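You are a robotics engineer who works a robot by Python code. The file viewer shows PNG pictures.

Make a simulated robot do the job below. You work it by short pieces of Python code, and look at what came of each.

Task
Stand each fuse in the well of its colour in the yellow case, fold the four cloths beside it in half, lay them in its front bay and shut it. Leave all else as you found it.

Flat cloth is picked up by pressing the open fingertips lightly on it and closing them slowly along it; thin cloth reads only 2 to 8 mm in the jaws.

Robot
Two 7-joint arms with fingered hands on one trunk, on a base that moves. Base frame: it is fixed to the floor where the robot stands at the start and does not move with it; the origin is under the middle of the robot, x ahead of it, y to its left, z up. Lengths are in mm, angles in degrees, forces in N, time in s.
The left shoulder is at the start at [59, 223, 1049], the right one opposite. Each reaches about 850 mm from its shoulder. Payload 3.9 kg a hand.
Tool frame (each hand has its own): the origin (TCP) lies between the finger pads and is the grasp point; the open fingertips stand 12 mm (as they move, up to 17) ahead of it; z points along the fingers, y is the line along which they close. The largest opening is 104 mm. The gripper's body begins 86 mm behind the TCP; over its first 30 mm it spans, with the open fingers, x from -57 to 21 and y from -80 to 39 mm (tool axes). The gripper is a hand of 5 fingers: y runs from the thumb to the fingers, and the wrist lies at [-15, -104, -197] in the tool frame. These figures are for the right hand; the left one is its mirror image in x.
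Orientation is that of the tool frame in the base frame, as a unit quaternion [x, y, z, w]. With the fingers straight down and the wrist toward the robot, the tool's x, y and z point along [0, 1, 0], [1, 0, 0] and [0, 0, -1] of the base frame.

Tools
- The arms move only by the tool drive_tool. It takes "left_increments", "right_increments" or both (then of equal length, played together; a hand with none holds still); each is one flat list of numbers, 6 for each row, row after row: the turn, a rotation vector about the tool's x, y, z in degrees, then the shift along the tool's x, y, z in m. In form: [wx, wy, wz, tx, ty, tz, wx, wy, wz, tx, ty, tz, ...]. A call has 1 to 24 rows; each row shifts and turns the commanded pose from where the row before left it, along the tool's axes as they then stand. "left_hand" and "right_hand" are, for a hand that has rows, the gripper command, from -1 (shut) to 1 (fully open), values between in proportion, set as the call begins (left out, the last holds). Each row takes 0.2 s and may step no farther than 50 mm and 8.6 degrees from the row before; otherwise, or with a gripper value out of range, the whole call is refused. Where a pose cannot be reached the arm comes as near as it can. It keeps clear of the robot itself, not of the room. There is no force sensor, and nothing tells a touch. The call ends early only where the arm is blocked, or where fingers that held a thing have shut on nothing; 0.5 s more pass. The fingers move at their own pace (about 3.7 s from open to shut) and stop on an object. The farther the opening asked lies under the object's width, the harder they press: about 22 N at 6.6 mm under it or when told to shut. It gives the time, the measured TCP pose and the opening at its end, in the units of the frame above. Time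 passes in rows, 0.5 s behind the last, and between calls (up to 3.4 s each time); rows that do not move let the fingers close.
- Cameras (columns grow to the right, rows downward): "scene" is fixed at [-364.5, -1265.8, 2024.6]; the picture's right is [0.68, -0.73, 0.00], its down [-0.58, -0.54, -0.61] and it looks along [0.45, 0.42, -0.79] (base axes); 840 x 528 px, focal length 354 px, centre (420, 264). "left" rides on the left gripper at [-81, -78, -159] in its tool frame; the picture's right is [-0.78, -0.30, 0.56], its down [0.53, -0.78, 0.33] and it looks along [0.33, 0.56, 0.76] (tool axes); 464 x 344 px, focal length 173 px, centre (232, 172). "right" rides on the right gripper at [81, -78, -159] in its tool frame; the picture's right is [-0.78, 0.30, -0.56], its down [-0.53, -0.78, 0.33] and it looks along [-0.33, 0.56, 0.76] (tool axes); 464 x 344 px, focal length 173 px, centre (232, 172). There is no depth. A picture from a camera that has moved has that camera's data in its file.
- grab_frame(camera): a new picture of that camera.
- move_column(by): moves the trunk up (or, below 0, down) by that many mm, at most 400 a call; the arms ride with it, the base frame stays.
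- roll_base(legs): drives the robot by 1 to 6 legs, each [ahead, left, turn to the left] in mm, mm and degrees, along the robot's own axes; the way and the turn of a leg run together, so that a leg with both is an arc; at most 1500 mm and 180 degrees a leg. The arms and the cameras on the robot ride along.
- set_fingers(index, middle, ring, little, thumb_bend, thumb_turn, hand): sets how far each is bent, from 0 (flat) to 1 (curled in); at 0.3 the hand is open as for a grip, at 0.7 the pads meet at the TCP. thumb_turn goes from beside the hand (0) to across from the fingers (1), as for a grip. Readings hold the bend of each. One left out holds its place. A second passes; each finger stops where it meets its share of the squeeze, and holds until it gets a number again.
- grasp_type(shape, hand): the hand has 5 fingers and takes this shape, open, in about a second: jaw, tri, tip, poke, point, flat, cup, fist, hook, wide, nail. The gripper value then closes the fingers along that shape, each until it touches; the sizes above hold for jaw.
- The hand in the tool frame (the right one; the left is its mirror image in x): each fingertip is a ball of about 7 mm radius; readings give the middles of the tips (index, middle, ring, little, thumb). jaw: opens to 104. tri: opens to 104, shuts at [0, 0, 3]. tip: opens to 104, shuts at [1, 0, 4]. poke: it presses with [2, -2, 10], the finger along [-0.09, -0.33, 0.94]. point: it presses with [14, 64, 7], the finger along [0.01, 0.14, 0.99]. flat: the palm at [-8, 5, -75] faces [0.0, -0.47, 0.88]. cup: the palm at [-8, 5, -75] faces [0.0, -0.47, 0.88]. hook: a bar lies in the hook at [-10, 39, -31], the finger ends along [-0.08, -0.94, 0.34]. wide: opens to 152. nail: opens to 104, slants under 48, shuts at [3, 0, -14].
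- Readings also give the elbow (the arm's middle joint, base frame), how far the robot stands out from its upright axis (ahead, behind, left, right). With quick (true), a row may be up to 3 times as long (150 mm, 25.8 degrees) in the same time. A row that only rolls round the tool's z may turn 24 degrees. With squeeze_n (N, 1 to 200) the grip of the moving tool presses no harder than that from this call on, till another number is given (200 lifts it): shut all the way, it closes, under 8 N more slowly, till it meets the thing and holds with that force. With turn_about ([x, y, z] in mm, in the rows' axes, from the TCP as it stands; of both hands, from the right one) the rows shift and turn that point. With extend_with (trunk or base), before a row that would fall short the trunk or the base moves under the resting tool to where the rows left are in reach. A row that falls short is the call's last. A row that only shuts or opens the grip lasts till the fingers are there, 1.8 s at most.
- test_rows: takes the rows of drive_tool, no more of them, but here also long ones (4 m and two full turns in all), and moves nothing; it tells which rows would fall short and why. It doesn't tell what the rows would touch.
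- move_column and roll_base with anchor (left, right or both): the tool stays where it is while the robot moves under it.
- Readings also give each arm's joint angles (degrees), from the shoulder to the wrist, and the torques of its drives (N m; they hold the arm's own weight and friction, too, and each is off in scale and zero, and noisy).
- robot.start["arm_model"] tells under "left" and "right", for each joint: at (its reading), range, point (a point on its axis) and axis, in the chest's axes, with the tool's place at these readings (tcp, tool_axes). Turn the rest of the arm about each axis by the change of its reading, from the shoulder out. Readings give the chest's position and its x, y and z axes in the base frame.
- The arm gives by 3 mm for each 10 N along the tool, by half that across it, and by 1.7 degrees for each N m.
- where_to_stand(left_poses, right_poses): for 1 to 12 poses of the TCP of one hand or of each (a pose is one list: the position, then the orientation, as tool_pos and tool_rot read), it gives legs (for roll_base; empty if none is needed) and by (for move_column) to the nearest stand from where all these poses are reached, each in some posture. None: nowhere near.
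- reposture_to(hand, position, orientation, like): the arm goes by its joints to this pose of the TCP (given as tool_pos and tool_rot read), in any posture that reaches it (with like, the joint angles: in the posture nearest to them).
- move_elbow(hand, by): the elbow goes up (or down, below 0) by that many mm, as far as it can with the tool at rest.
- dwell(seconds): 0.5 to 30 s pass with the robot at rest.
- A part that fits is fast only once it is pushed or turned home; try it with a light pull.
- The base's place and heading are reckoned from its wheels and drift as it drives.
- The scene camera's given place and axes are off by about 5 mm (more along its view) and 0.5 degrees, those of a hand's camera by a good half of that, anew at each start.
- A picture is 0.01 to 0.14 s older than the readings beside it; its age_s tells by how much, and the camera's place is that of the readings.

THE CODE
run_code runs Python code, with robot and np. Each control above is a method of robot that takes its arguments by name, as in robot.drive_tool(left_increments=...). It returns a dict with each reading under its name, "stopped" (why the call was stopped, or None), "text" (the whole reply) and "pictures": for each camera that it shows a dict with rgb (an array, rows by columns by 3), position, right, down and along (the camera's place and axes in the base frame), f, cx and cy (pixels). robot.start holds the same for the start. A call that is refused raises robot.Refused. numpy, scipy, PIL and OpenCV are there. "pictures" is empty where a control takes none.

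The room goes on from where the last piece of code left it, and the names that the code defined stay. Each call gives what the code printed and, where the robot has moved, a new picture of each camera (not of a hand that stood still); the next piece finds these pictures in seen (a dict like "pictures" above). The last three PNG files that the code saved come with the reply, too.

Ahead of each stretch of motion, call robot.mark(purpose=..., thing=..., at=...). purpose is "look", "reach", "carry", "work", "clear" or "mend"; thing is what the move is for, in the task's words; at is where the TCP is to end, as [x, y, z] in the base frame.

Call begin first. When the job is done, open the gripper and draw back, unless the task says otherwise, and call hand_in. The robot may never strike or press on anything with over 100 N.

Request:
begin()

```text
The code runs in /workdir/runs/start0.
t: 0.0
left_tool_pos: [437.1, 449.9, 1045.7]
left_tool_rot: [0.707, 0.708, 0.0, 0.0]
left_finger_gap: 103.8
left_shape: jaw
left_bend: [0.3, 0.3, 0.3, 0.3, 0.3, 0.97]
left_fingertips: [[-5.9, 57.5, 2.7], [10.4, 59.0, 4.4], [28.5, 60.1, 0.0], [43.1, 56.7, -19.2], [0.0, -58.7, 1.9]]
left_joint angles: [75.4, 80.1, -23.2, 105.7, 83.1, -98.0, 19.6]
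left_joint torques: [8.95, 4.58, 6.08, -0.33, -0.23, 0.94, -0.01]
left_elbow: [124.0, 544.0, 1039.0]
right_tool_pos: [435.8, -31.1, 1162.6]
right_tool_rot: [0.707, 0.707, -0.001, 0.001]
right_finger_gap: 103.6
right_shape: jaw
right_bend: [0.3, 0.3, 0.3, 0.3, 0.3, 0.97]
right_fingertips: [[6.4, 57.6, 3.6], [-11.3, 58.7, 3.7], [-28.3, 58.9, 0.2], [-42.8, 55.8, -18.7], [0.0, -59.7, 1.6]]
right_joint angles: [153.0, 22.8, -95.6, 96.7, -75.0, 89.1, -107.0]
right_joint torques: [8.27, 0.44, 2.91, -5.05, -0.82, -0.15, -0.08]
right_elbow: [245.0, -332.0, 1296.0]
trunk travel left (down, up): [-173.0, 218.0]
robot x, y, heading: [-0.7, 1.0, -0.1]
stands out: [510.0, 420.0, 610.0, 390.0]
chest position: [20.1, 1.9, 1054.9]
chest axes: [[0.9854, -0.0003, -0.1702], [0.0, 1.0, -0.0018], [0.1702, 0.0017, 0.9854]]
at 0 s; pictures: scene, right, left
```

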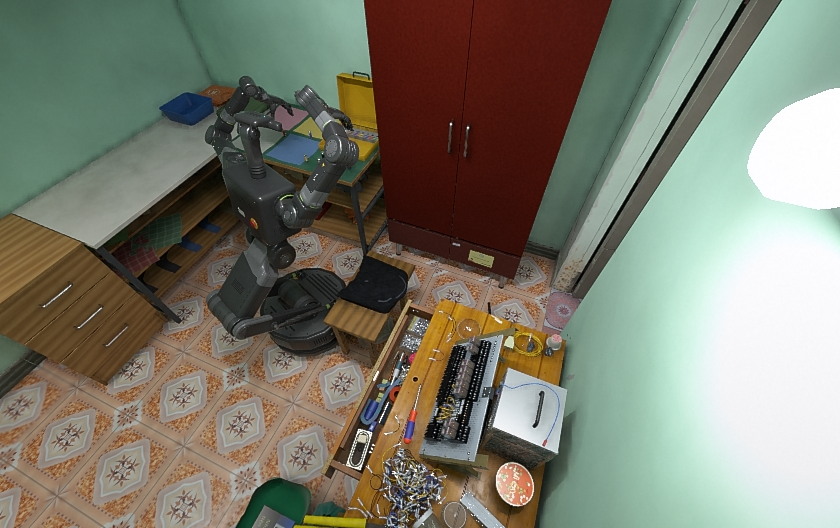

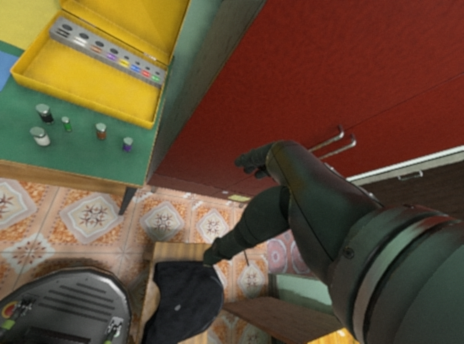

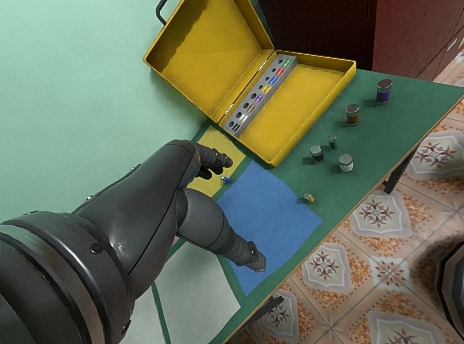

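```python
from PIL import Image
import json
S=robot.start
print(S.keys())
for k,v in S['pictures'].items():
    print(k,{a:(b if a!='rgb' else b.shape) for a,b in v.items()})
print(S['arm_model'])
def up(p,box,s,name):
    im=Image.fromarray(p['rgb']).crop(box); im=im.resize((im.width*s,im.height*s),Image.BICUBIC); im.save(name)
up(S['pictures']['scene'],(190,55,400,205),6,'a.png')
up(S['pictures']['left'],(130,0,464,344),4,'b.png')
up(S['pictures']['right'],(0,0,200,200),6,'c.png')
```

```text
dict_keys(['stopped', 'text', 't', 'left_tool_pos', 'left_tool_rot', 'left_finger_gap', 'left_shape', 'left_bend', 'left_fingertips', 'left_joint angles', 'left_joint torques', 'left_elbow', 'right_tool_pos', 'right_tool_rot', 'right_finger_gap', 'right_shape', 'right_bend', 'right_fingertips', 'right_joint angles', 'right_joint torques', 'right_elbow', 'trunk travel left (down, up)', 'robot x, y, heading', 'stands out', 'chest position', 'chest axes', 'pictures', 'arm_model'])
scene {'position': array([ -364.5, -1265.8,  2024.6]), 'right': array([ 0.6821, -0.7312,  0.    ]), 'down': array([-0.5767, -0.538 , -0.6148]), 'along': array([ 0.4496,  0.4194, -0.7887]), 'f': 353.8, 'cx': 420.0, 'cy': 264.0, 'age_s': 0.049, 'rgb': (528, 840, 3)}
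right {'position': array([ 357.5,   49.6, 1321.8]), 'right': array([ 0.2958, -0.7757,  0.5575]), 'down': array([-0.7765, -0.5352, -0.3326]), 'along': array([ 0.5564, -0.3345, -0.7606]), 'f': 173.3, 'cx': 232.0, 'cy': 172.0, 'age_s': 0.023, 'rgb': (344, 464, 3)}
left {'position': array([ 359.1,  368.2, 1205.1]), 'right': array([-0.2937, -0.7768, -0.557 ]), 'down': array([-0.7776,  0.5331, -0.3334]), 'along': array([ 0.556 ,  0.3352, -0.7606]), 'f': 173.3, 'cx': 232.0, 'cy': 172.0, 'age_s': 0.037, 'rgb': (344, 464, 3)}
{'left': {'at': [75.44, 80.13, -23.17, 105.75, 83.06, -97.96, 19.61], 'range': [[-66.0, 170.0], [-23.0, 147.0], [-147.0, 147.0], [2.0, 144.0], [-164.0, 164.0], [-115.0, 115.0], [-172.0, 172.0]], 'point': [[38.8, 151.7, 0.7], [38.8, 221.2, 0.9], [55.1, 318.0, -3.2], [105.2, 542.6, 3.2], [163.7, 528.9, 81.7], [274.3, 460.4, 240.9], [314.4, 460.6, 203.2]], 'axis': [[0.0003, -1.0, -0.0017], [0.2505, -0.0016, 0.9681], [-0.1657, -0.9853, 0.0412], [0.7784, -0.1563, -0.6081], [-0.5379, 0.3335, -0.7743], [-0.2274, -0.9418, -0.2476], [-0.7295, -0.0037, 0.684]], 'slides': [False, False, False, False, False, False, False], 'tcp': [411.0, 446.2, 64.3], 'tool_axes': [[-0.0023, 1.0, 0.003], [0.9853, 0.0017, 0.171], [0.171, 0.0033, -0.9853]]}, 'right': {'at': [153.05, 22.83, -95.56, 96.66, -75.02, 89.12, -106.97], 'range': [[-66.0, 170.0], [-23.0, 147.0], [-147.0, 147.0], [2.0, 144.0], [-164.0, 164.0], [-115.0, 115.0], [-172.0, 172.0]], 'point': [[38.9, -155.4, 0.2], [38.9, -224.9, 0.1], [79.9, -263.2, 80.8], [180.8, -334.1, 275.2], [210.0, -247.2, 312.0], [253.4, -50.6, 354.1], [293.5, -50.5, 316.5]], 'axis': [[0.0003, -1.0, -0.0017], [0.8918, 0.0011, -0.4524], [0.417, -0.3892, 0.8213], [-0.8707, 0.0882, 0.4839], [0.2107, 0.9559, 0.2048], [-0.6545, 0.2935, -0.6968], [0.7293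, 0.0019, -0.6842]], 'slides': [False, False, False, False, False, False, False], 'tcp': [389.9, -35.1, 177.7], 'tool_axes': [[-0.0002, 1.0, 0.0026], [0.9853, -0.0003, 0.1707], [0.1707, 0.0026, -0.9853]]}}
at 0 s; pictures: a.png, b.png, c.png
```

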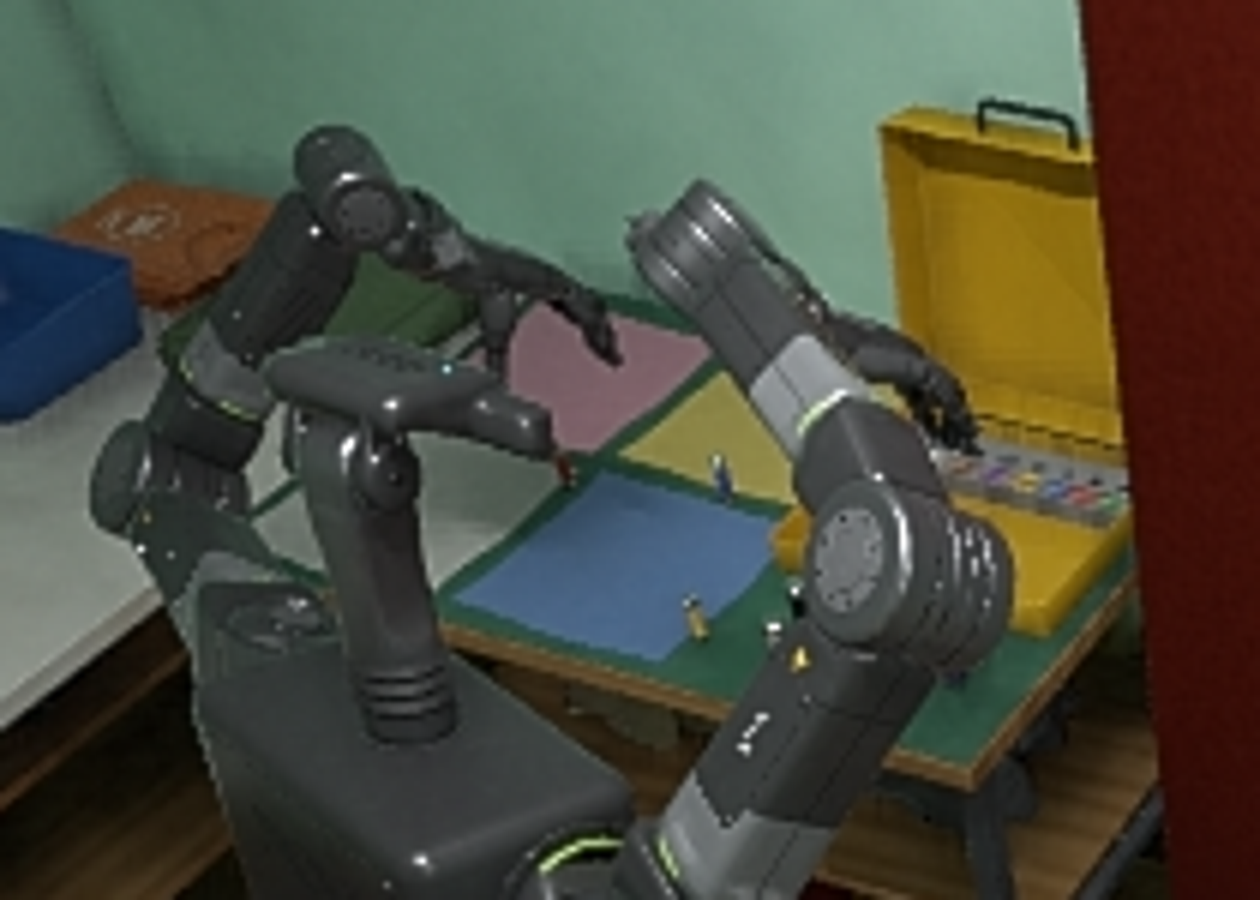

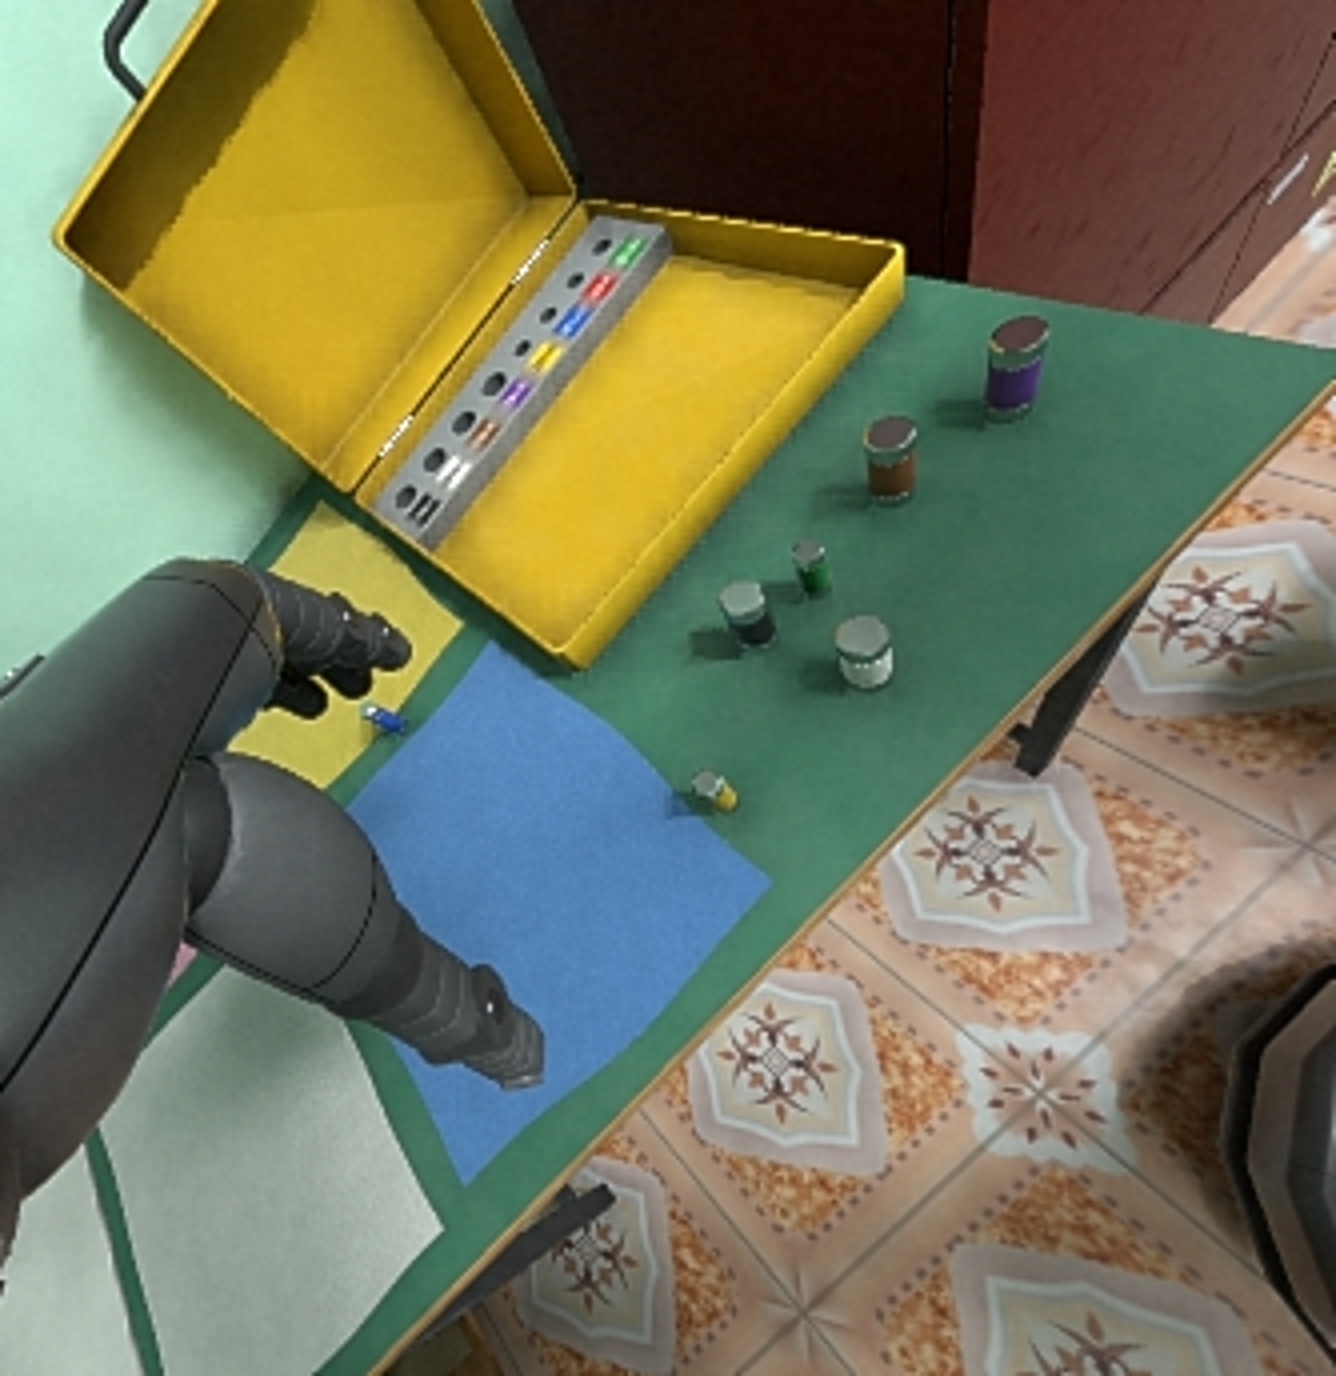

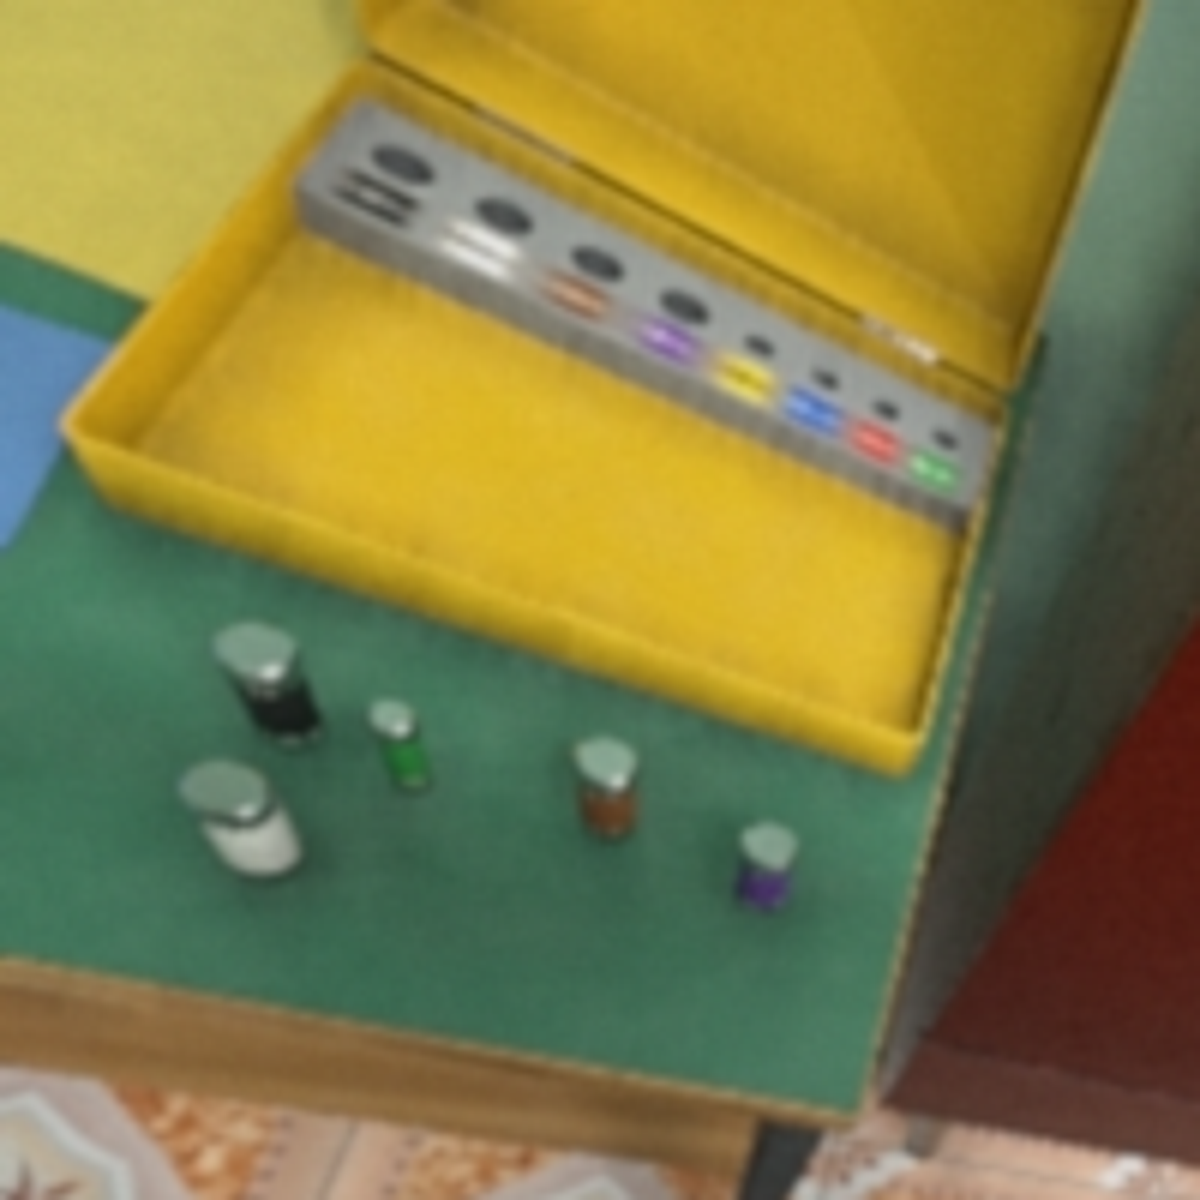

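```python
from scipy.spatial.transform import Rotation as R
import cv2
P0=S['pictures']
def ray(p,u,v):
    d=p['along']+p['right']*(u-p['cx'])/p['f']+p['down']*(v-p['cy'])/p['f']
    return np.array(p['position'],float),d/np.linalg.norm(d)
def tri(obs):
    A=np.zeros((3,3));b=np.zeros(3);rs=[]
    for p,u,v in obs:
        o,d=ray(p,u,v);M=np.eye(3)-np.outer(d,d);A+=M;b+=M@o;rs.append((o,M))
    x=np.linalg.solve(A,b)
    return x.round(1),[round(float(np.linalg.norm(M@(x-o))),1) for o,M in rs]
def onz(p,u,v,z):
    o,d=ray(p,u,v);return o+d*(z-o[2])/d[2]
def proj(p,X):
    q=np.asarray(X,float)-p['position'];z=q@p['along']
    return np.stack([p['cx']+p['f']*(q@p['right'])/z,p['cy']+p['f']*(q@p['down'])/z],-1)
L=lambda X,Y:(P0['left'],130+X/4,Y/4)
Rr=lambda X,Y:(P0['right'],X/6,Y/6)
Sc=lambda X,Y:(P0['scene'],190+X/6,55+Y/6)
pts={'black top':[L(743,599),Rr(256,648)],'white top':[L(863,637),Rr(224,786)],'green top':[L(809,552),Rr(392,716)],'brown top':[L(891,433),Rr(605,759)],'purple top':[L(1020,333),Rr(769,843)],
'w black':[L(406,497),Rr(402,163)],'w white':[L(435,460),Rr(503,216)],'w brown':[L(464,422),Rr(597,263)],'w purple':[L(494,383),Rr(685,307)],'w yellow':[L(523,347),Rr(759,345)],'w blue':[L(548,314),Rr(825,379)],'w red':[L(575,280),Rr(886,409)],'w green':[L(602,246),Rr(945,439)],
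'case FL':[L(562,657),Rr(66,425)],'case FR':[L(900,246),Rr(917,742)],'case BR':[L(583,203),Rr(1005,400)],'case BL':[L(356,497),Rr(365,62)],
'lid TL':[L(55,238),Sc(880,128)],'yellow top':[L(707,784),Sc(692,602)],'blue top':[L(370,712),Sc(717,460)],
'bluecloth FR':[L(771,882),Sc(660,660)],'bluecloth FL':[L(466,1186),Sc(452,597)],'table FR':[Rr(860,1115),Sc(975,772)]}
for k,o in pts.items(): print(k,tri(o))
def ortho(p,z,xr,yr,s=2,name=None,grid=50):
    # top view: image up = +x, image left = +y
    xs=xr[1]-(np.arange(int((xr[1]-xr[0])*s))+.5)/s; ys=yr[1]-(np.arange(int((yr[1]-yr[0])*s))+.5)/s
    X,Y=np.meshgrid(xs,ys,indexing='ij');W=np.stack([X,Y,np.full_like(X,z)],-1)
    uv=proj(p,W).astype(np.float32)-.5
    im=cv2.remap(p['rgb'],uv[...,0],uv[...,1],cv2.INTER_CUBIC)
    im[((W-p['position'])@p['along'])<=0]=0
    im=np.ascontiguousarray(im)
    if grid:
        ov=im.copy()
        for x in range(int(np.ceil(xr[0]/grid))*grid,int(xr[1])+1,grid):
            r=int((xr[1]-x)*s);cv2.line(ov,(0,r),(im.shape[1],r),(255,255,255),1);cv2.putText(im,str(x),(2,r-2),0,.45,(255,0,0),1);cv2.putText(ov,str(x),(2,r-2),0,.45,(255,0,0),1)
        for y in range(int(np.ceil(yr[0]/grid))*grid,int(yr[1])+1,grid):
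            c=int((yr[1]-y)*s);cv2.line(ov,(c,0),(c,im.shape[0]),(255,255,255),1);cv2.putText(im,str(y),(c+2,12),0,.45,(255,0,0),1);cv2.putText(ov,str(y),(c+2,12),0,.45,(255,0,0),1)
        im=cv2.addWeighted(im,.7,ov,.3,0)
    if name: Image.fromarray(im).save(name)
    return im
```

```text
black top (array([557.8, 327.4, 831.7]), [3.8, 3.8])
white top (array([505.4, 296.2, 833.5]), [4.2, 4.2])
green top (array([564.4, 286.7, 825.4]), [3.7, 3.7])
brown top (array([592.3, 223.2, 835.4]), [3.1, 3.1])
purple top (array([598.6, 155.6, 836.9]), [2.5, 2.5])
w black (array([828.7, 484.5, 801.7]), [2.2, 2.2])
w white (array([841. , 446.5, 802.3]), [1.8, 1.8])
w brown (array([853.9, 409. , 803.4]), [1.5, 1.5])
w purple (array([866.5, 371.1, 804.7]), [1.4, 1.4])
w yellow (array([876. , 336.2, 806.6]), [1.5, 1.5])
w blue (array([889.1, 305.3, 805.3]), [0.9, 0.9])
w red (array([898.7, 273.8, 806.8]), [1.2, 1.2])
w green (array([910.4, 242.4, 806.3]), [1.2, 1.2])
case FL (array([603.5, 432.3, 812. ]), [5.9, 5.9])
case FR (array([703.6, 141.4, 820.4]), [0.5, 0.5])
case BR (array([958.8, 232.4, 817.3]), [2.3, 2.3])
case BL (array([861.8, 524.8, 809.2]), [1.5, 1.5])
lid TL (array([ 843.8,  518.7, 1093. ]), [8.6, 8.6])
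yellow top (array([469.2, 398.8, 810.1]), [11.2, 11.2])
blue top (array([623.6, 568.8, 823.9]), [12.7, 12.7])
bluecloth FR (array([420.2, 401.2, 766.5]), [10.1, 10.1])
bluecloth FL (array([342.2, 657. , 749.6]), [6.4, 6.4])
table FR (array([527.1,  63.5, 757.3]), [11.1, 11.1])
at 0 s; pictures: none, as the robot has not moved
```

```python
a=ortho(P0['left'],780,(200,1050),(0,1050),1.2,'a.png')
a=ortho(P0['right'],780,(200,1050),(0,1050),1.2,'b.png')
a=ortho(P0['scene'],780,(-300,1100),(-300,1400),.8,'c.png',100)
```

```text
at 0 s; pictures: a.png, b.png, c.png
```

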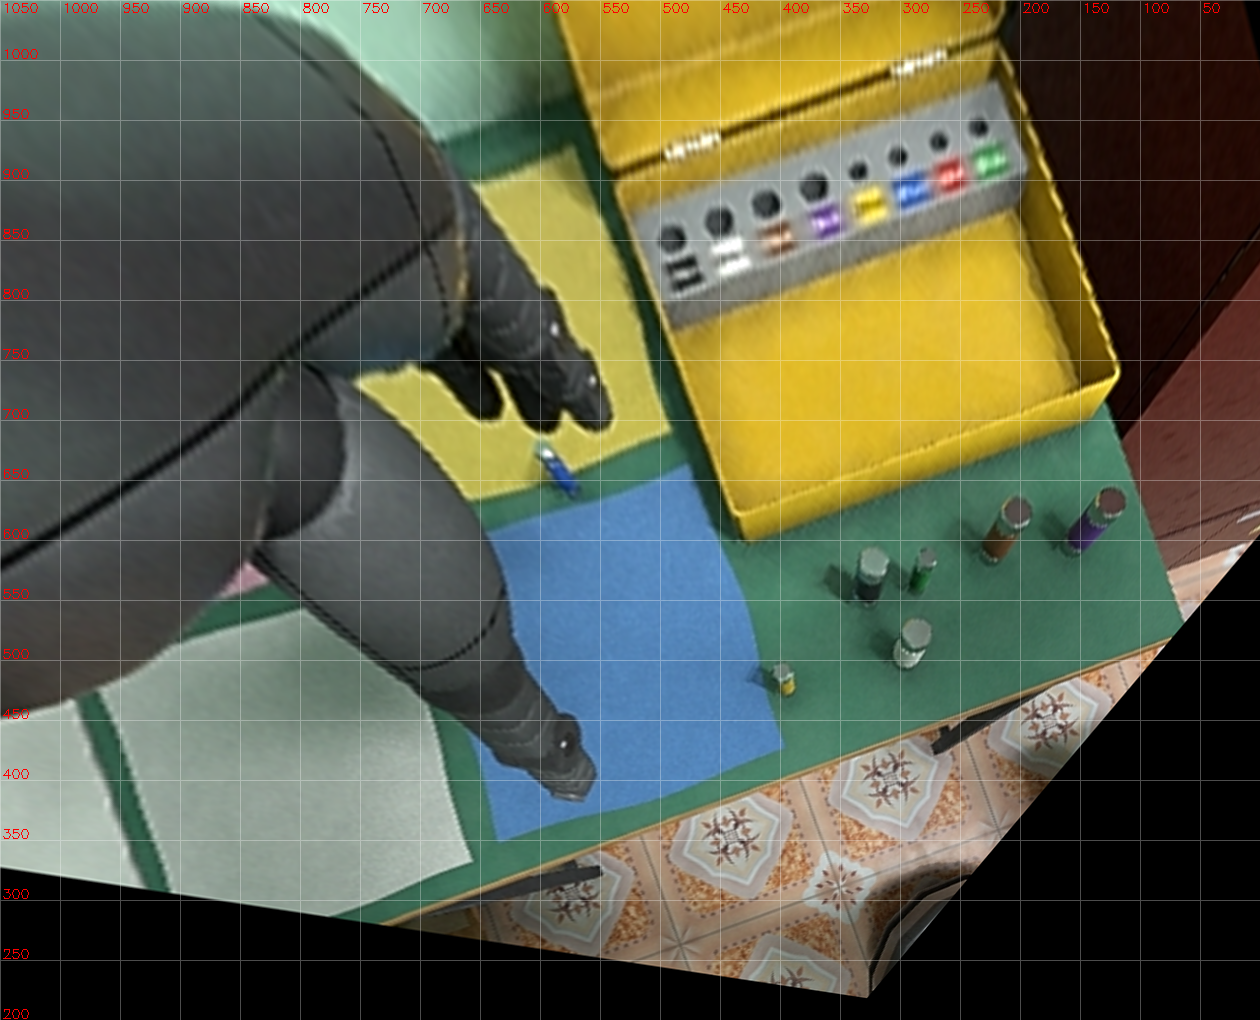

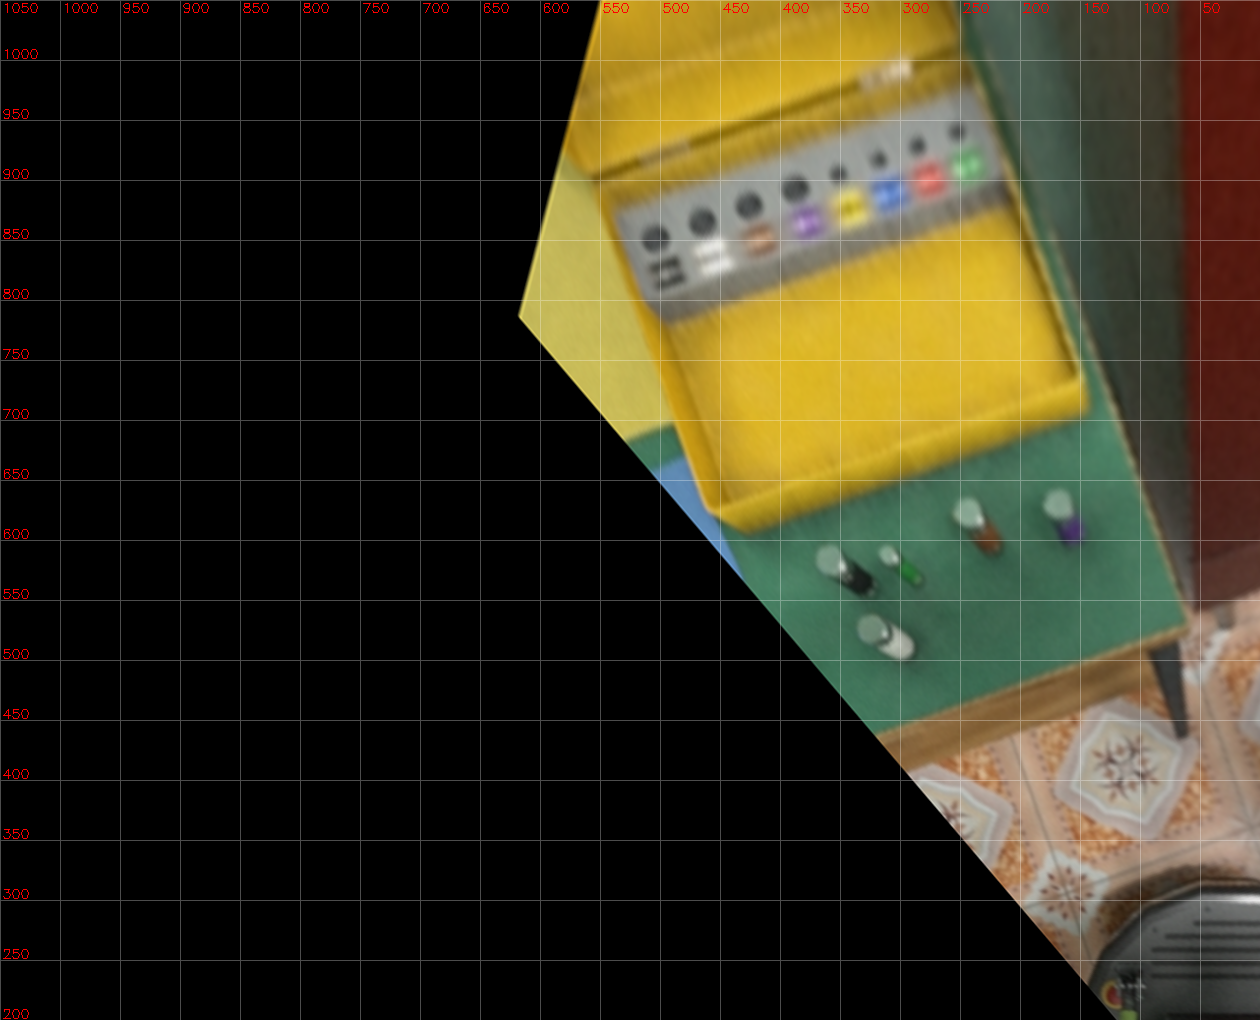

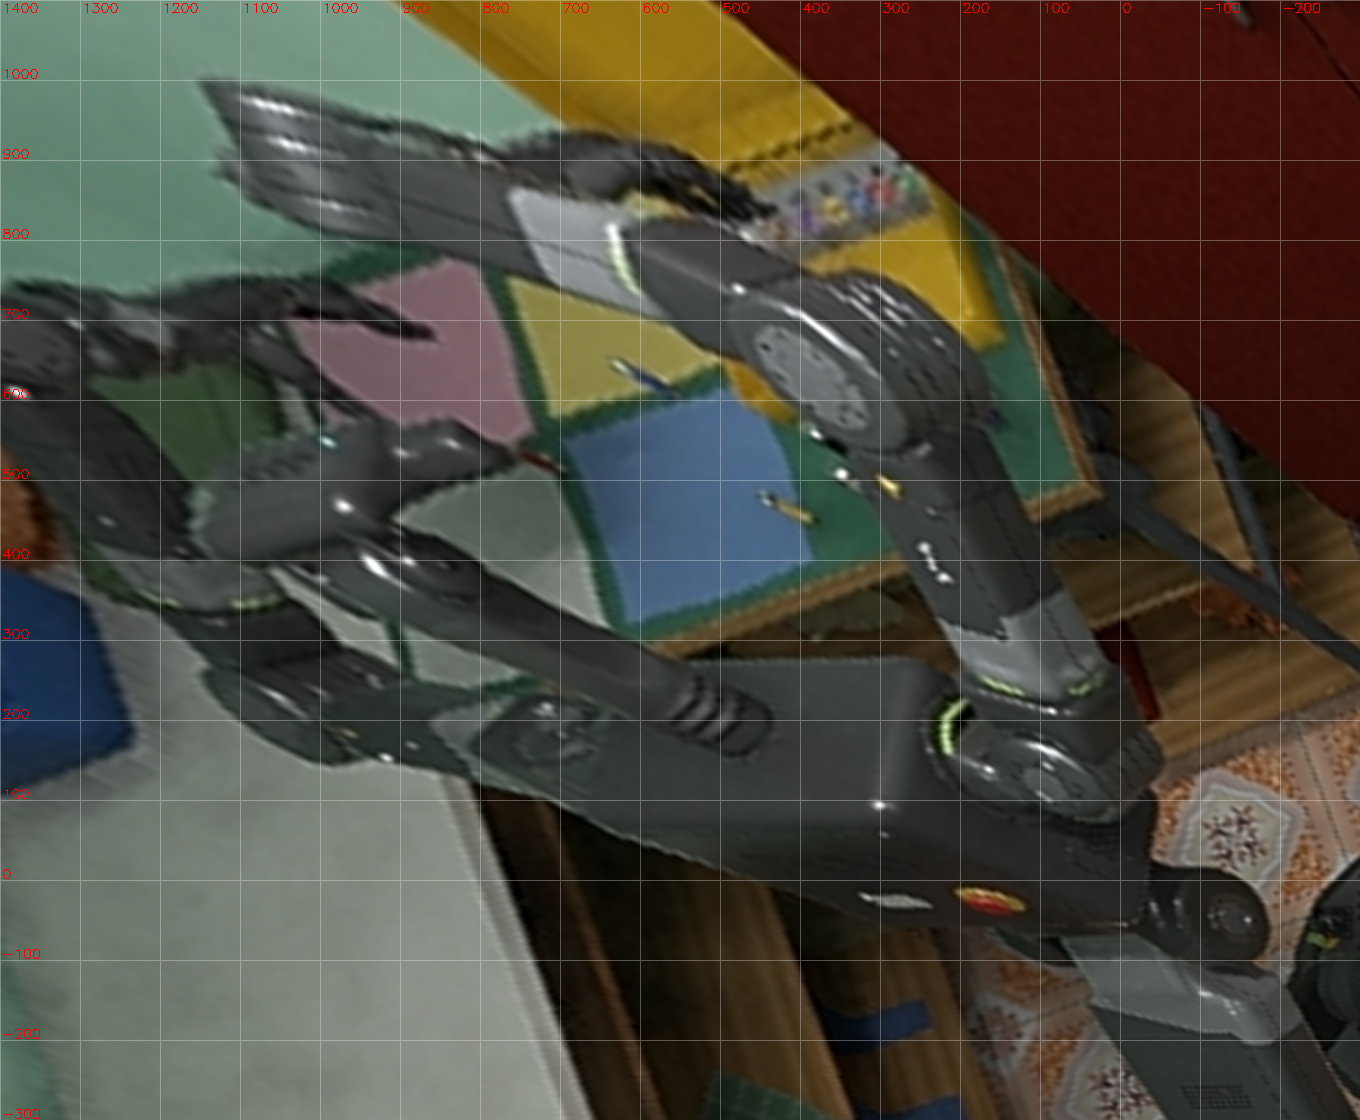

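```python
up(P0['scene'],(160,150,440,380),4,'a.png')
up(P0['right'],(0,120,260,344),4,'b.png')
TH=np.radians(19.0)
U=np.array([np.cos(TH),np.sin(TH),0]);V=np.array([-np.sin(TH),np.cos(TH),0]);Z=np.array([0,0,1.])
def W(u,v,z): return U*u+V*v+Z*z
def T(p): p=np.asarray(p,float);return np.array([p@U,p@V,p[2]])
for k,o in pts.items(): print(k,T(tri(o)[0]).round(0))
R0=R.from_matrix(np.array([[0,1,0],[1,0,0],[0,0,-1.]]))
def ori(yaw=0,pitch=0,roll=0):
    # yaw about z rel. table frame; pitch>0: fingers point ahead; roll about tool y
    return R.from_euler('z',np.degrees(TH)+yaw,degrees=True)*R0*R.from_euler('x',-pitch,degrees=True)*R.from_euler('y',roll,degrees=True)
def pose(u,v,z,*a): return list(W(u,v,z))+list(ori(*a).as_quat())
print(ori(0,20).as_matrix())
print(robot.where_to_stand(right_poses=[pose(941,-65,830),pose(941,188,830),pose(617,-48,830),pose(573,115,830)]))
print(robot.where_to_stand(left_poses=[pose(941,-65,830,-30),pose(941,188,830,-30),pose(617,-48,830,-30),pose(573,115,830,-30)]))
```

```text
black top [634. 128. 832.]
white top [574. 116. 834.]
green top [627.  87. 825.]
brown top [633.  18. 835.]
purple top [617. -48. 837.]
w black [941. 188. 802.]
w white [941. 148. 802.]
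w brown [941. 109. 803.]
w purple [940.  69. 805.]
w yellow [938.  33. 807.]
w blue [940.  -1. 805.]
w red [939. -34. 807.]
w green [940. -67. 806.]
case FL [711. 212. 812.]
case FR [711. -95. 820.]
case BR [982. -92. 817.]
case BL [986. 216. 809.]
lid TL [ 967.  216. 1093.]
yellow top [573. 224. 810.]
blue top [775. 335. 824.]
bluecloth FR [528. 243. 766.]
bluecloth FL [537. 510. 750.]
table FR [ 519. -112.  757.]
[[-0.32556815  0.88849683  0.3233864 ]
 [ 0.94551858  0.30593399  0.11135087]
 [ 0.          0.34202014 -0.93969262]]
{'stopped': None, 'text': 'legs: [[225.0, 225.0, 0.0], [0.0, 0.0, 60.0]]\nby: 200.0', 'legs': [[225.0, 225.0, 0.0], [0.0, 0.0, 60.0]], 'by': 200.0, 'pictures': {}}
{'stopped': None, 'text': 'legs: [[225.0, 150.0, 0.0], [0.0, 0.0, -30.0]]\nby: 200.0', 'legs': [[225.0, 150.0, 0.0], [0.0, 0.0, -30.0]], 'by': 200.0, 'pictures': {}}
at 0 s; pictures: scene, a.png, b.png
```

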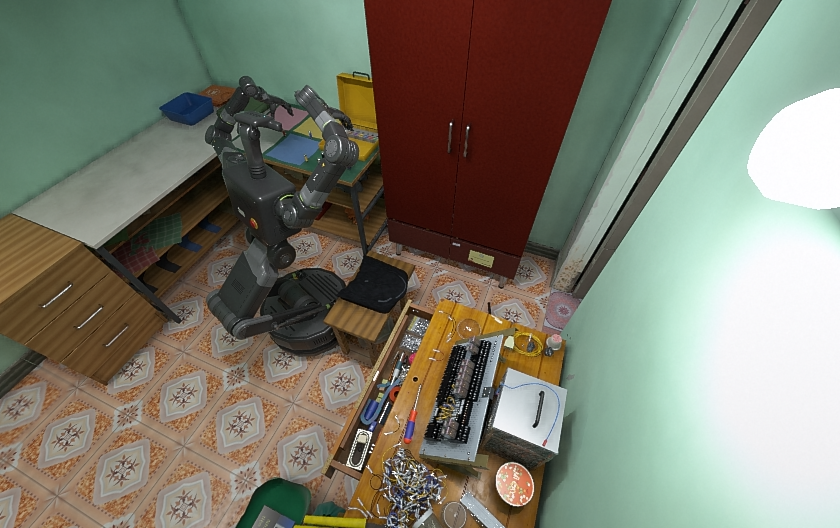

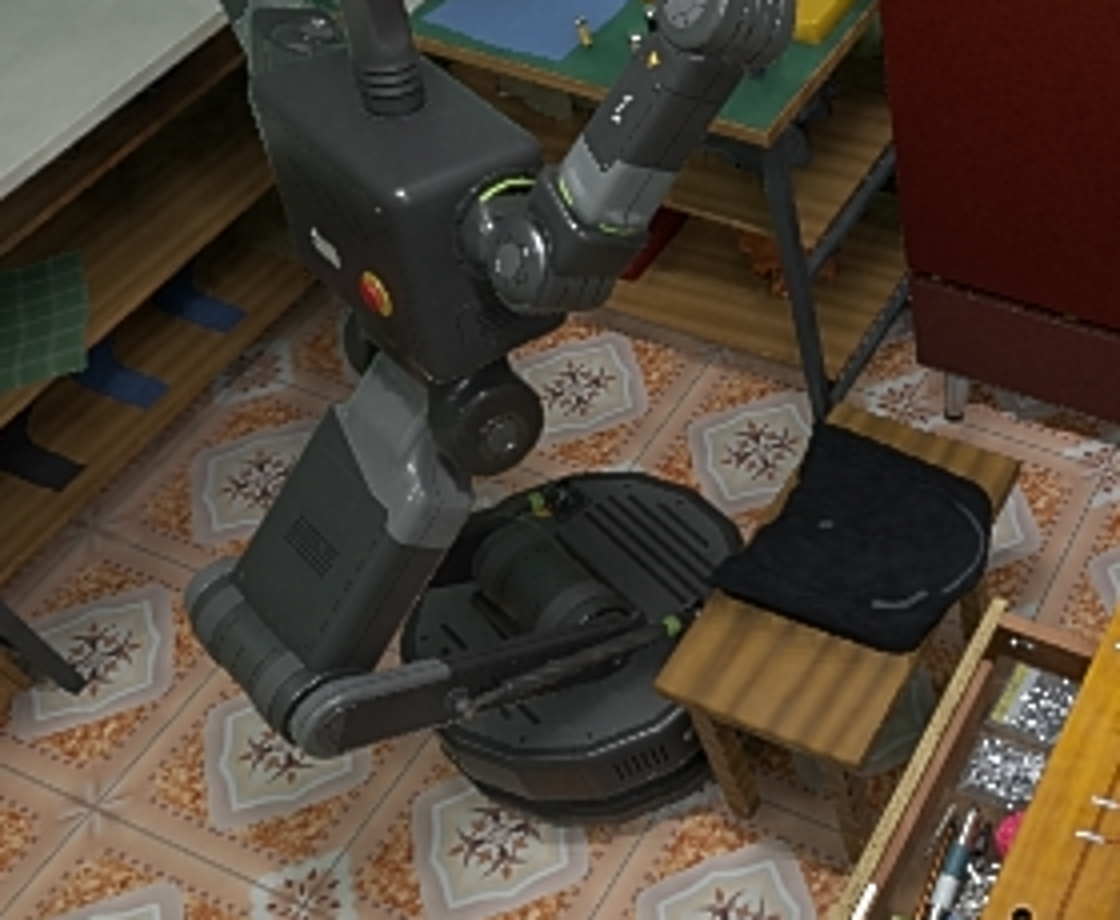

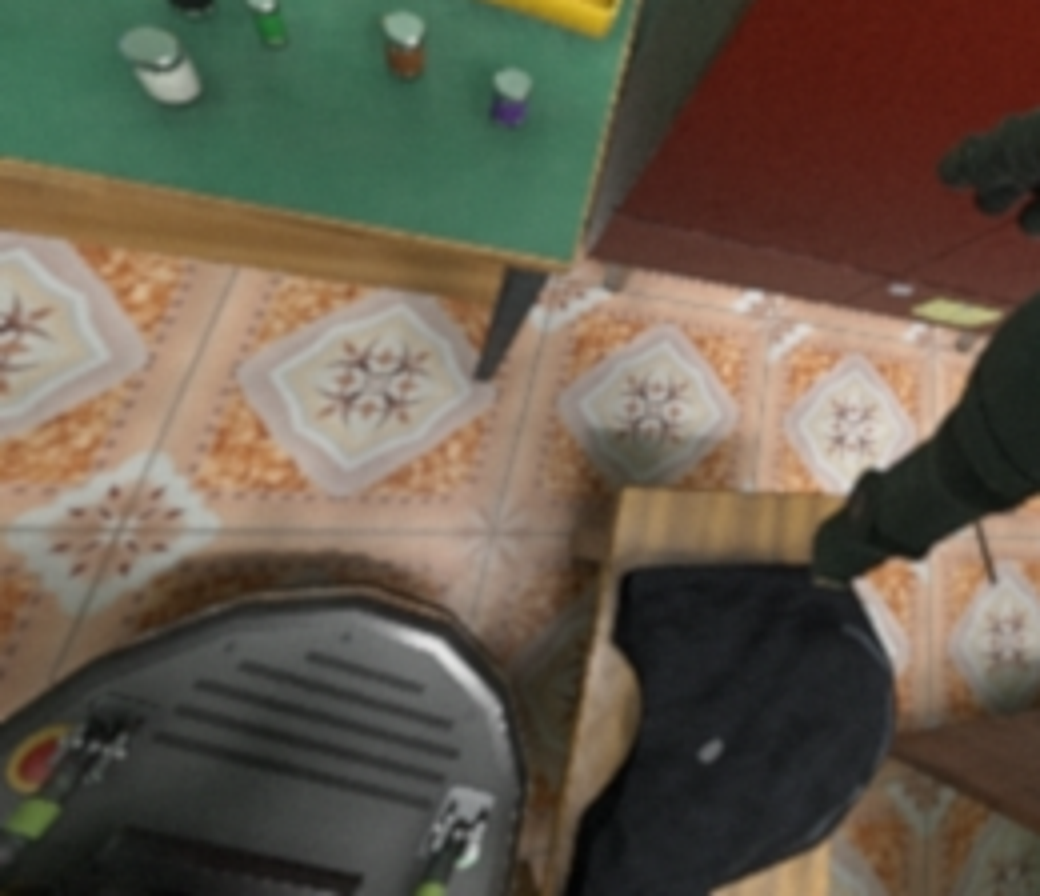

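```python
Rb=lambda X,Y:(P0['right'],X/4,120+Y/4)
Sb=lambda X,Y:(P0['scene'],160+X/4,150+Y/4)
for z in (150,200,250):
    print(z,[onz(*Rb(*q),z).round(0)[:2] for q in [(360,587),(525,780),(0,720),(200,610),(470,650)]])
    print(z,[onz(*Sb(*q),z).round(0)[:2] for q in [(600,472),(740,540),(402,640),(560,765),(470,745),(690,715)]])
print('leg foot',T(onz(*Rb(483,378),0)))
print('wardrobe foot',T(onz(*Rb(615,288),0)),T(onz(*Sb(953,418),0)),tri([Rb(615,288),Sb(953,418)]))
print('wardrobe corner',T(tri([Rb(586,256),Sb(917,362)])[0]),T(tri([Rb(617,212),Sb(910,272)])[0]))
print('stool',[T(onz(*Sb(*q),450)).round(0) for q in [(845,402),(1020,462),(655,688),(857,765)]],T(tri([Rb(620,488),Sb(845,402)])[0]))
print('white table',[T(onz(*Sb(*q),780)).round(0) for q in [(0,200),(220,25)]], T(onz(*Sb(78,690),0)))
print('shelf',[T(onz(*Sb(*q),150)).round(0) for q in [(610,310),(820,380)]],[T(onz(*Sb(*q),150)).round(0) for q in [(0,585),(320,285)]])
print('left leg foot',T(onz(P0['left'],130+610/4,1195/4,0)),T(onz(P0['left'],130+1030/4,770/4,0)))
for p in (0,20,30,40):
  print(p,robot.where_to_stand(right_poses=[pose(941,-65,830,0,p),pose(941,188,830,0,p),pose(617,-48,830,0,p),pose(573,115,830,0,p)])['text'])
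AM=S['arm_model']
def fk(h,q):
    m=AM[h];Rm=np.eye(3);t=np.zeros(3);P=[];A=[]
    for i in range(7):
        a=np.array(m['axis'][i]);a=a/np.linalg.norm(a);p=np.array(m['point'][i])
        P.append(Rm@p+t);A.append(Rm@a)
        r=R.from_rotvec(a*np.radians(q[i]-m['at'][i])).as_matrix()
        t=Rm@(p-r@p)+t;Rm=Rm@r
    return Rm@np.array(m['tcp'])+t,Rm@np.array(m['tool_axes']).T,np.array(P),np.array(A)
C=np.array(S['chest axes']).T;cp=np.array(S['chest position'])
for h in ('left','right'):
    t,Rm,P,A=fk(h,S[h+'_joint angles']);print(h,C@t+cp,(C@Rm).round(2),(P@C.T+cp).round(0))
    print(np.linalg.norm(P[3]-P[1]),np.linalg.norm(P[5]-P[3]),Rm.T@(P[5]-t),Rm.T@(P[6]-t),Rm.T@A[6])
```

```text
150 [array([265.,  57.]), array([ 137., -231.]), array([ 81., 256.]), array([202., 179.]), array([240., -93.])]
150 [array([180., 244.]), array([251., -33.]), array([-220.,  200.]), array([-177., -149.]), array([-247.,  -27.]), array([   0., -222.])]
200 [array([269.,  56.]), array([ 146., -219.]), array([ 93., 247.]), array([208., 173.]), array([245., -87.])]
200 [array([165., 203.]), array([234., -66.]), array([-224.,  161.]), array([-182., -179.]), array([-251.,  -60.]), array([  -9., -250.])]
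250 [array([273.,  56.]), array([ 155., -207.]), array([105., 238.]), array([215., 168.]), array([250., -81.])]
250 [array([151., 163.]), array([218., -99.]), array([-227.,  122.]), array([-187., -208.]), array([-254.,  -93.]), array([ -19., -278.])]
leg foot [549.10085907 -99.09209847   0.        ]
wardrobe foot [ 731.68418367 -260.70307276    0.        ] [ 700.97082157 -252.41425235    0.        ] (array([766.9,  -4.3, -12.8]), [14.0, 14.0])
wardrobe corner [ 734.82862421 -182.16120071  100.7       ] [ 733.05671089 -185.46427855  332.1       ]
stool [array([ 340., -279.,  450.]), array([ 343., -557.,  450.]), array([-168., -289.,  450.]), array([-157., -569.,  450.])] [ 382.04746024 -253.91620296  395.        ]
white table [array([-35., 721., 780.]), array([372., 737., 780.])] [-379.40574226  781.96248459    0.        ]
shelf [array([567., 371., 150.]), array([576., -63., 150.])] [array([-320.,  902.,  150.]), array([402., 899., 150.])]
left leg foot [531.10816166 751.35648669   0.        ] [544.97965973 -91.1749605    0.        ]
0 legs: [[225.0, 225.0, 0.0], [0.0, 0.0, 60.0]]
by: 200.0
20 legs: [[225.0, 375.0, 0.0], [0.0, 0.0, 30.0]]
by: 200.0
30 legs: [[150.0, 300.0, 0.0], [0.0, 0.0, 30.0]]
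by: 100.0
40 legs: [[225.0, 375.0, 0.0], [0.0, 0.0, 15.0]]
by: 100.0
left [ 436.03734813  448.0128532  1046.9398322 ] [[-0.  1. -0.]
 [ 1.  0.  0.]
 [ 0. -0. -1.]] [[  58.  154. 1049.]
 [  58.  223. 1049.]
 [  74.  320. 1042.]
 [ 124.  544. 1039.]
 [ 196.  531. 1106.]
 [ 332.  463. 1244.]
 [ 365.  463. 1200.]]
328.195385414115 303.07249988571573 [  15.04422287 -104.46777052 -197.33281961] [  15.03888  -71.4036  -153.32925] [ 2.98494039e-05 -6.01806622e-01 -7.98685960e-01]
right [ 434.52695487  -32.91034804 1162.92772477] [[-0.  1. -0.]
 [ 1.  0. -0.]
 [-0. -0. -1.]] [[  58. -154. 1049.]
 [  58. -223. 1049.]
 [ 113. -261. 1121.]
 [ 245. -332. 1296.]
 [ 280. -245. 1327.]
 [ 330.  -48. 1360.]
 [ 363.  -48. 1316.]]
328.23811597661177 303.097705476547 [ -15.01405228 -104.37731815 -197.14777139] [ -15.01984  -71.28514 -153.25516] [-2.47798545e-05  6.01782248e-01  7.98634022e-01]
at 0 s; pictures: scene
```

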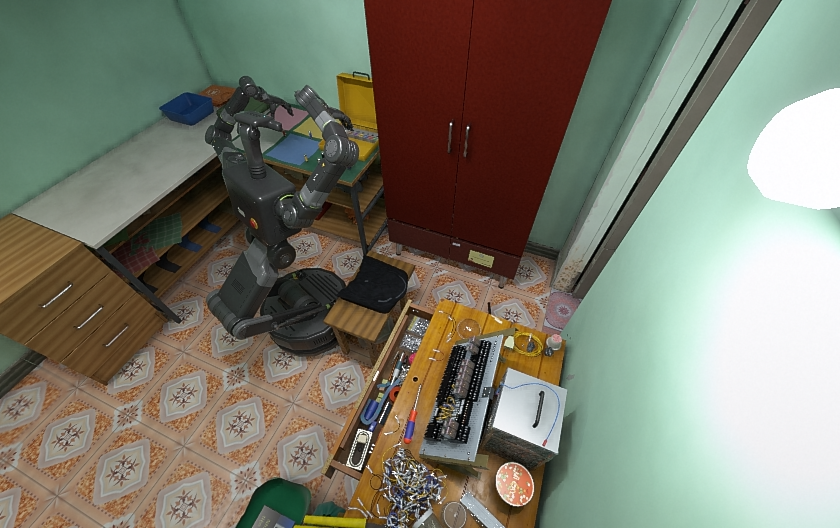

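```python
from scipy.optimize import least_squares
def ik(h,pos,Rt,q0,C,cp,wz=None):
    m=AM[h];lo=np.array([r[0] for r in m['range']]);hi=np.array([r[1] for r in m['range']])
    pc=C.T@(pos-cp);Rc=C.T@Rt
    def f(q):
        t,Rm,P,A=fk(h,q)
        r=[t-pc,200*R.from_matrix(Rm@Rc.T).as_rotvec(),0.002*(q-q0)]
        if wz is not None: r.append([0.02*((C@P[3]+cp)[2]-wz)])
        return np.concatenate(r)
    s=least_squares(f,np.clip(q0,lo+1,hi-1),bounds=(lo,hi))
    t,Rm,P,A=fk(h,s.x)
    return s.x.round(0),round(np.linalg.norm(s.fun[:6]),1),T(C@P[3]+cp).round(0)
Rz=R.from_euler('z',TH).as_matrix()
for dz in (0,100):
  Cn=Rz@C;cpn=W(255,400,dz)+Rz@cp
  print('dz',dz)
  for h,ps in (('right',[(941,-67,830,0),(941,188,830,0),(617,-48,830,0),(573,224,820,0),(738,486,820,20),(1020,520,785,20),(550,260,785,0),(810,-60,790,0),(941,188,930,0)]),('left',[(1020,740,785,0),(550,490,785,0),(810,180,790,-20),(550,740,785,0)])):
    for u,v,z,y in ps:
        print(h,(u,v,z,y),*ik(h,W(u,v,z),ori(y).as_matrix(),np.array(S[h+'_joint angles']),Cn,cpn))
r=robot.test_rows(right_increments=[0,0,0,0,0.1,0.3]);print(r)
o,d=ray(*L(55,238));print(T(o+d*(216-o@V)/(d@V)))
```

```text
dz 0
right (941, -67, 830, 0) [ 102.   53. -100.   57.  -90.   46. -172.] 9.6 [ 528.  -71. 1055.]
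right (941, 188, 830, 0) [ 113.   33. -117.   75. -104.   47. -128.] 0.0 [ 592.   12. 1104.]
right (617, -48, 830, 0) [ 126.  113. -113.  128. -109.   61. -161.] 0.0 [ 220. -133.  994.]
right (573, 224, 820, 0) [ 105.   54. -100.  144. -120.   87.  -88.] 52.2 [ 523.  -76. 1064.]
right (738, 486, 820, 20) [ 115.    7. -112.  103. -120.   61.  -91.] 0.0 [ 631.  154. 1127.]
right (1020, 520, 785, 20) [  90.  -22.  -67.    7. -126.   41. -166.] 39.0 [ 607.  318. 1008.]
right (550, 260, 785, 0) [  97.   36. -104.  144. -129.   98.  -71.] 54.2 [ 588.   -2. 1029.]
right (810, -60, 790, 0) [ 118.   74. -124.   91. -100.   38. -156.] 0.0 [ 420. -132. 1072.]
right (941, 188, 930, 0) [ 121.   33. -112.   73.  -95.   57. -136.] 0.0 [ 581.   12. 1144.]
left (1020, 740, 785, 0) [ 84.  23. -49.  29.  53. -56.  -0.] 0.0 [613. 738. 979.]
left (550, 490, 785, 0) [  83.   25.  -94.  144.   43. -115.  112.] 33.5 [606. 742. 959.]
left (810, 180, 790, -20) [ 78. -18. -70.  60.  30. -77.  51.] 0.0 [601. 506. 942.]
left (550, 740, 785, 0) [ 168.  147. -142.  144.   53.  -96.    9.] 25.7 [231. 812. 793.]
dz 100
right (941, -67, 830, 0) [  92.   50. -101.   52.  -90.   35. -172.] 11.6 [ 538.  -59. 1113.]
right (941, 188, 830, 0) [ 103.   31. -120.   71. -112.   39. -121.] 0.0 [ 604.   25. 1153.]
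right (617, -48, 830, 0) [ 116.  108. -127.  123. -124.   40. -151.] 0.0 [ 232. -139. 1113.]
right (573, 224, 820, 0) [  66.   56.  -93.  144. -160.   88.  -89.] 25.3 [ 477.  -85. 1038.]
right (738, 486, 820, 20) [ 102.    5. -116.   99. -134.   60.  -86.] 0.0 [ 641.  164. 1151.]
right (1020, 520, 785, 20) [  82.  -21.  -84.    7. -117.   30. -162.] 54.9 [ 598.  313. 1059.]
right (550, 260, 785, 0) [  98.   27. -142.  144. -164.   89.  -44.] 10.1 [ 611.   39. 1126.]
right (810, -60, 790, 0) [ 105.   68. -128.   85. -107.   23. -147.] 0.0 [ 454. -120. 1150.]
right (941, 188, 930, 0) [ 113.   33. -117.   75. -104.   47. -128.] 0.0 [ 592.   12. 1204.]
left (1020, 740, 785, 0) [ 82.  14. -45.   7.  56. -40. -14.] 5.5 [ 623.  691. 1062.]
left (550, 490, 785, 0) [  30.   34.  -72.  142.   -7. -105.   74.] 0.0 [416. 791. 886.]
left (810, 180, 790, -20) [ 68. -19. -73.  51.  22. -66.  51.] 0.0 [576. 498. 996.]
left (550, 740, 785, 0) [ 41.  97. -83. 141.   1. -44.  90.] 0.0 [ 306.  951. 1167.]
{'stopped': None, 'text': 'every row is in reach\nright fingertips at the last pose, as now bent (base frame): [[593.0, -26.0, 861.0], [594.0, -43.0, 860.0], [594.0, -60.0, 864.0], [592.0, -75.0, 883.0], [476.0, -32.0, 862.0]]', 'every row is in reach': '', 'right fingertips at the last pose, as now bent (base frame)': [[593.0, -26.0, 861.0], [594.0, -43.0, 860.0], [594.0, -60.0, 864.0], [592.0, -75.0, 883.0], [476.0, -32.0, 862.0]], 'pictures': {}}
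[1097.35524203  216.         1074.197163  ]
at 0 s; pictures: scene
```

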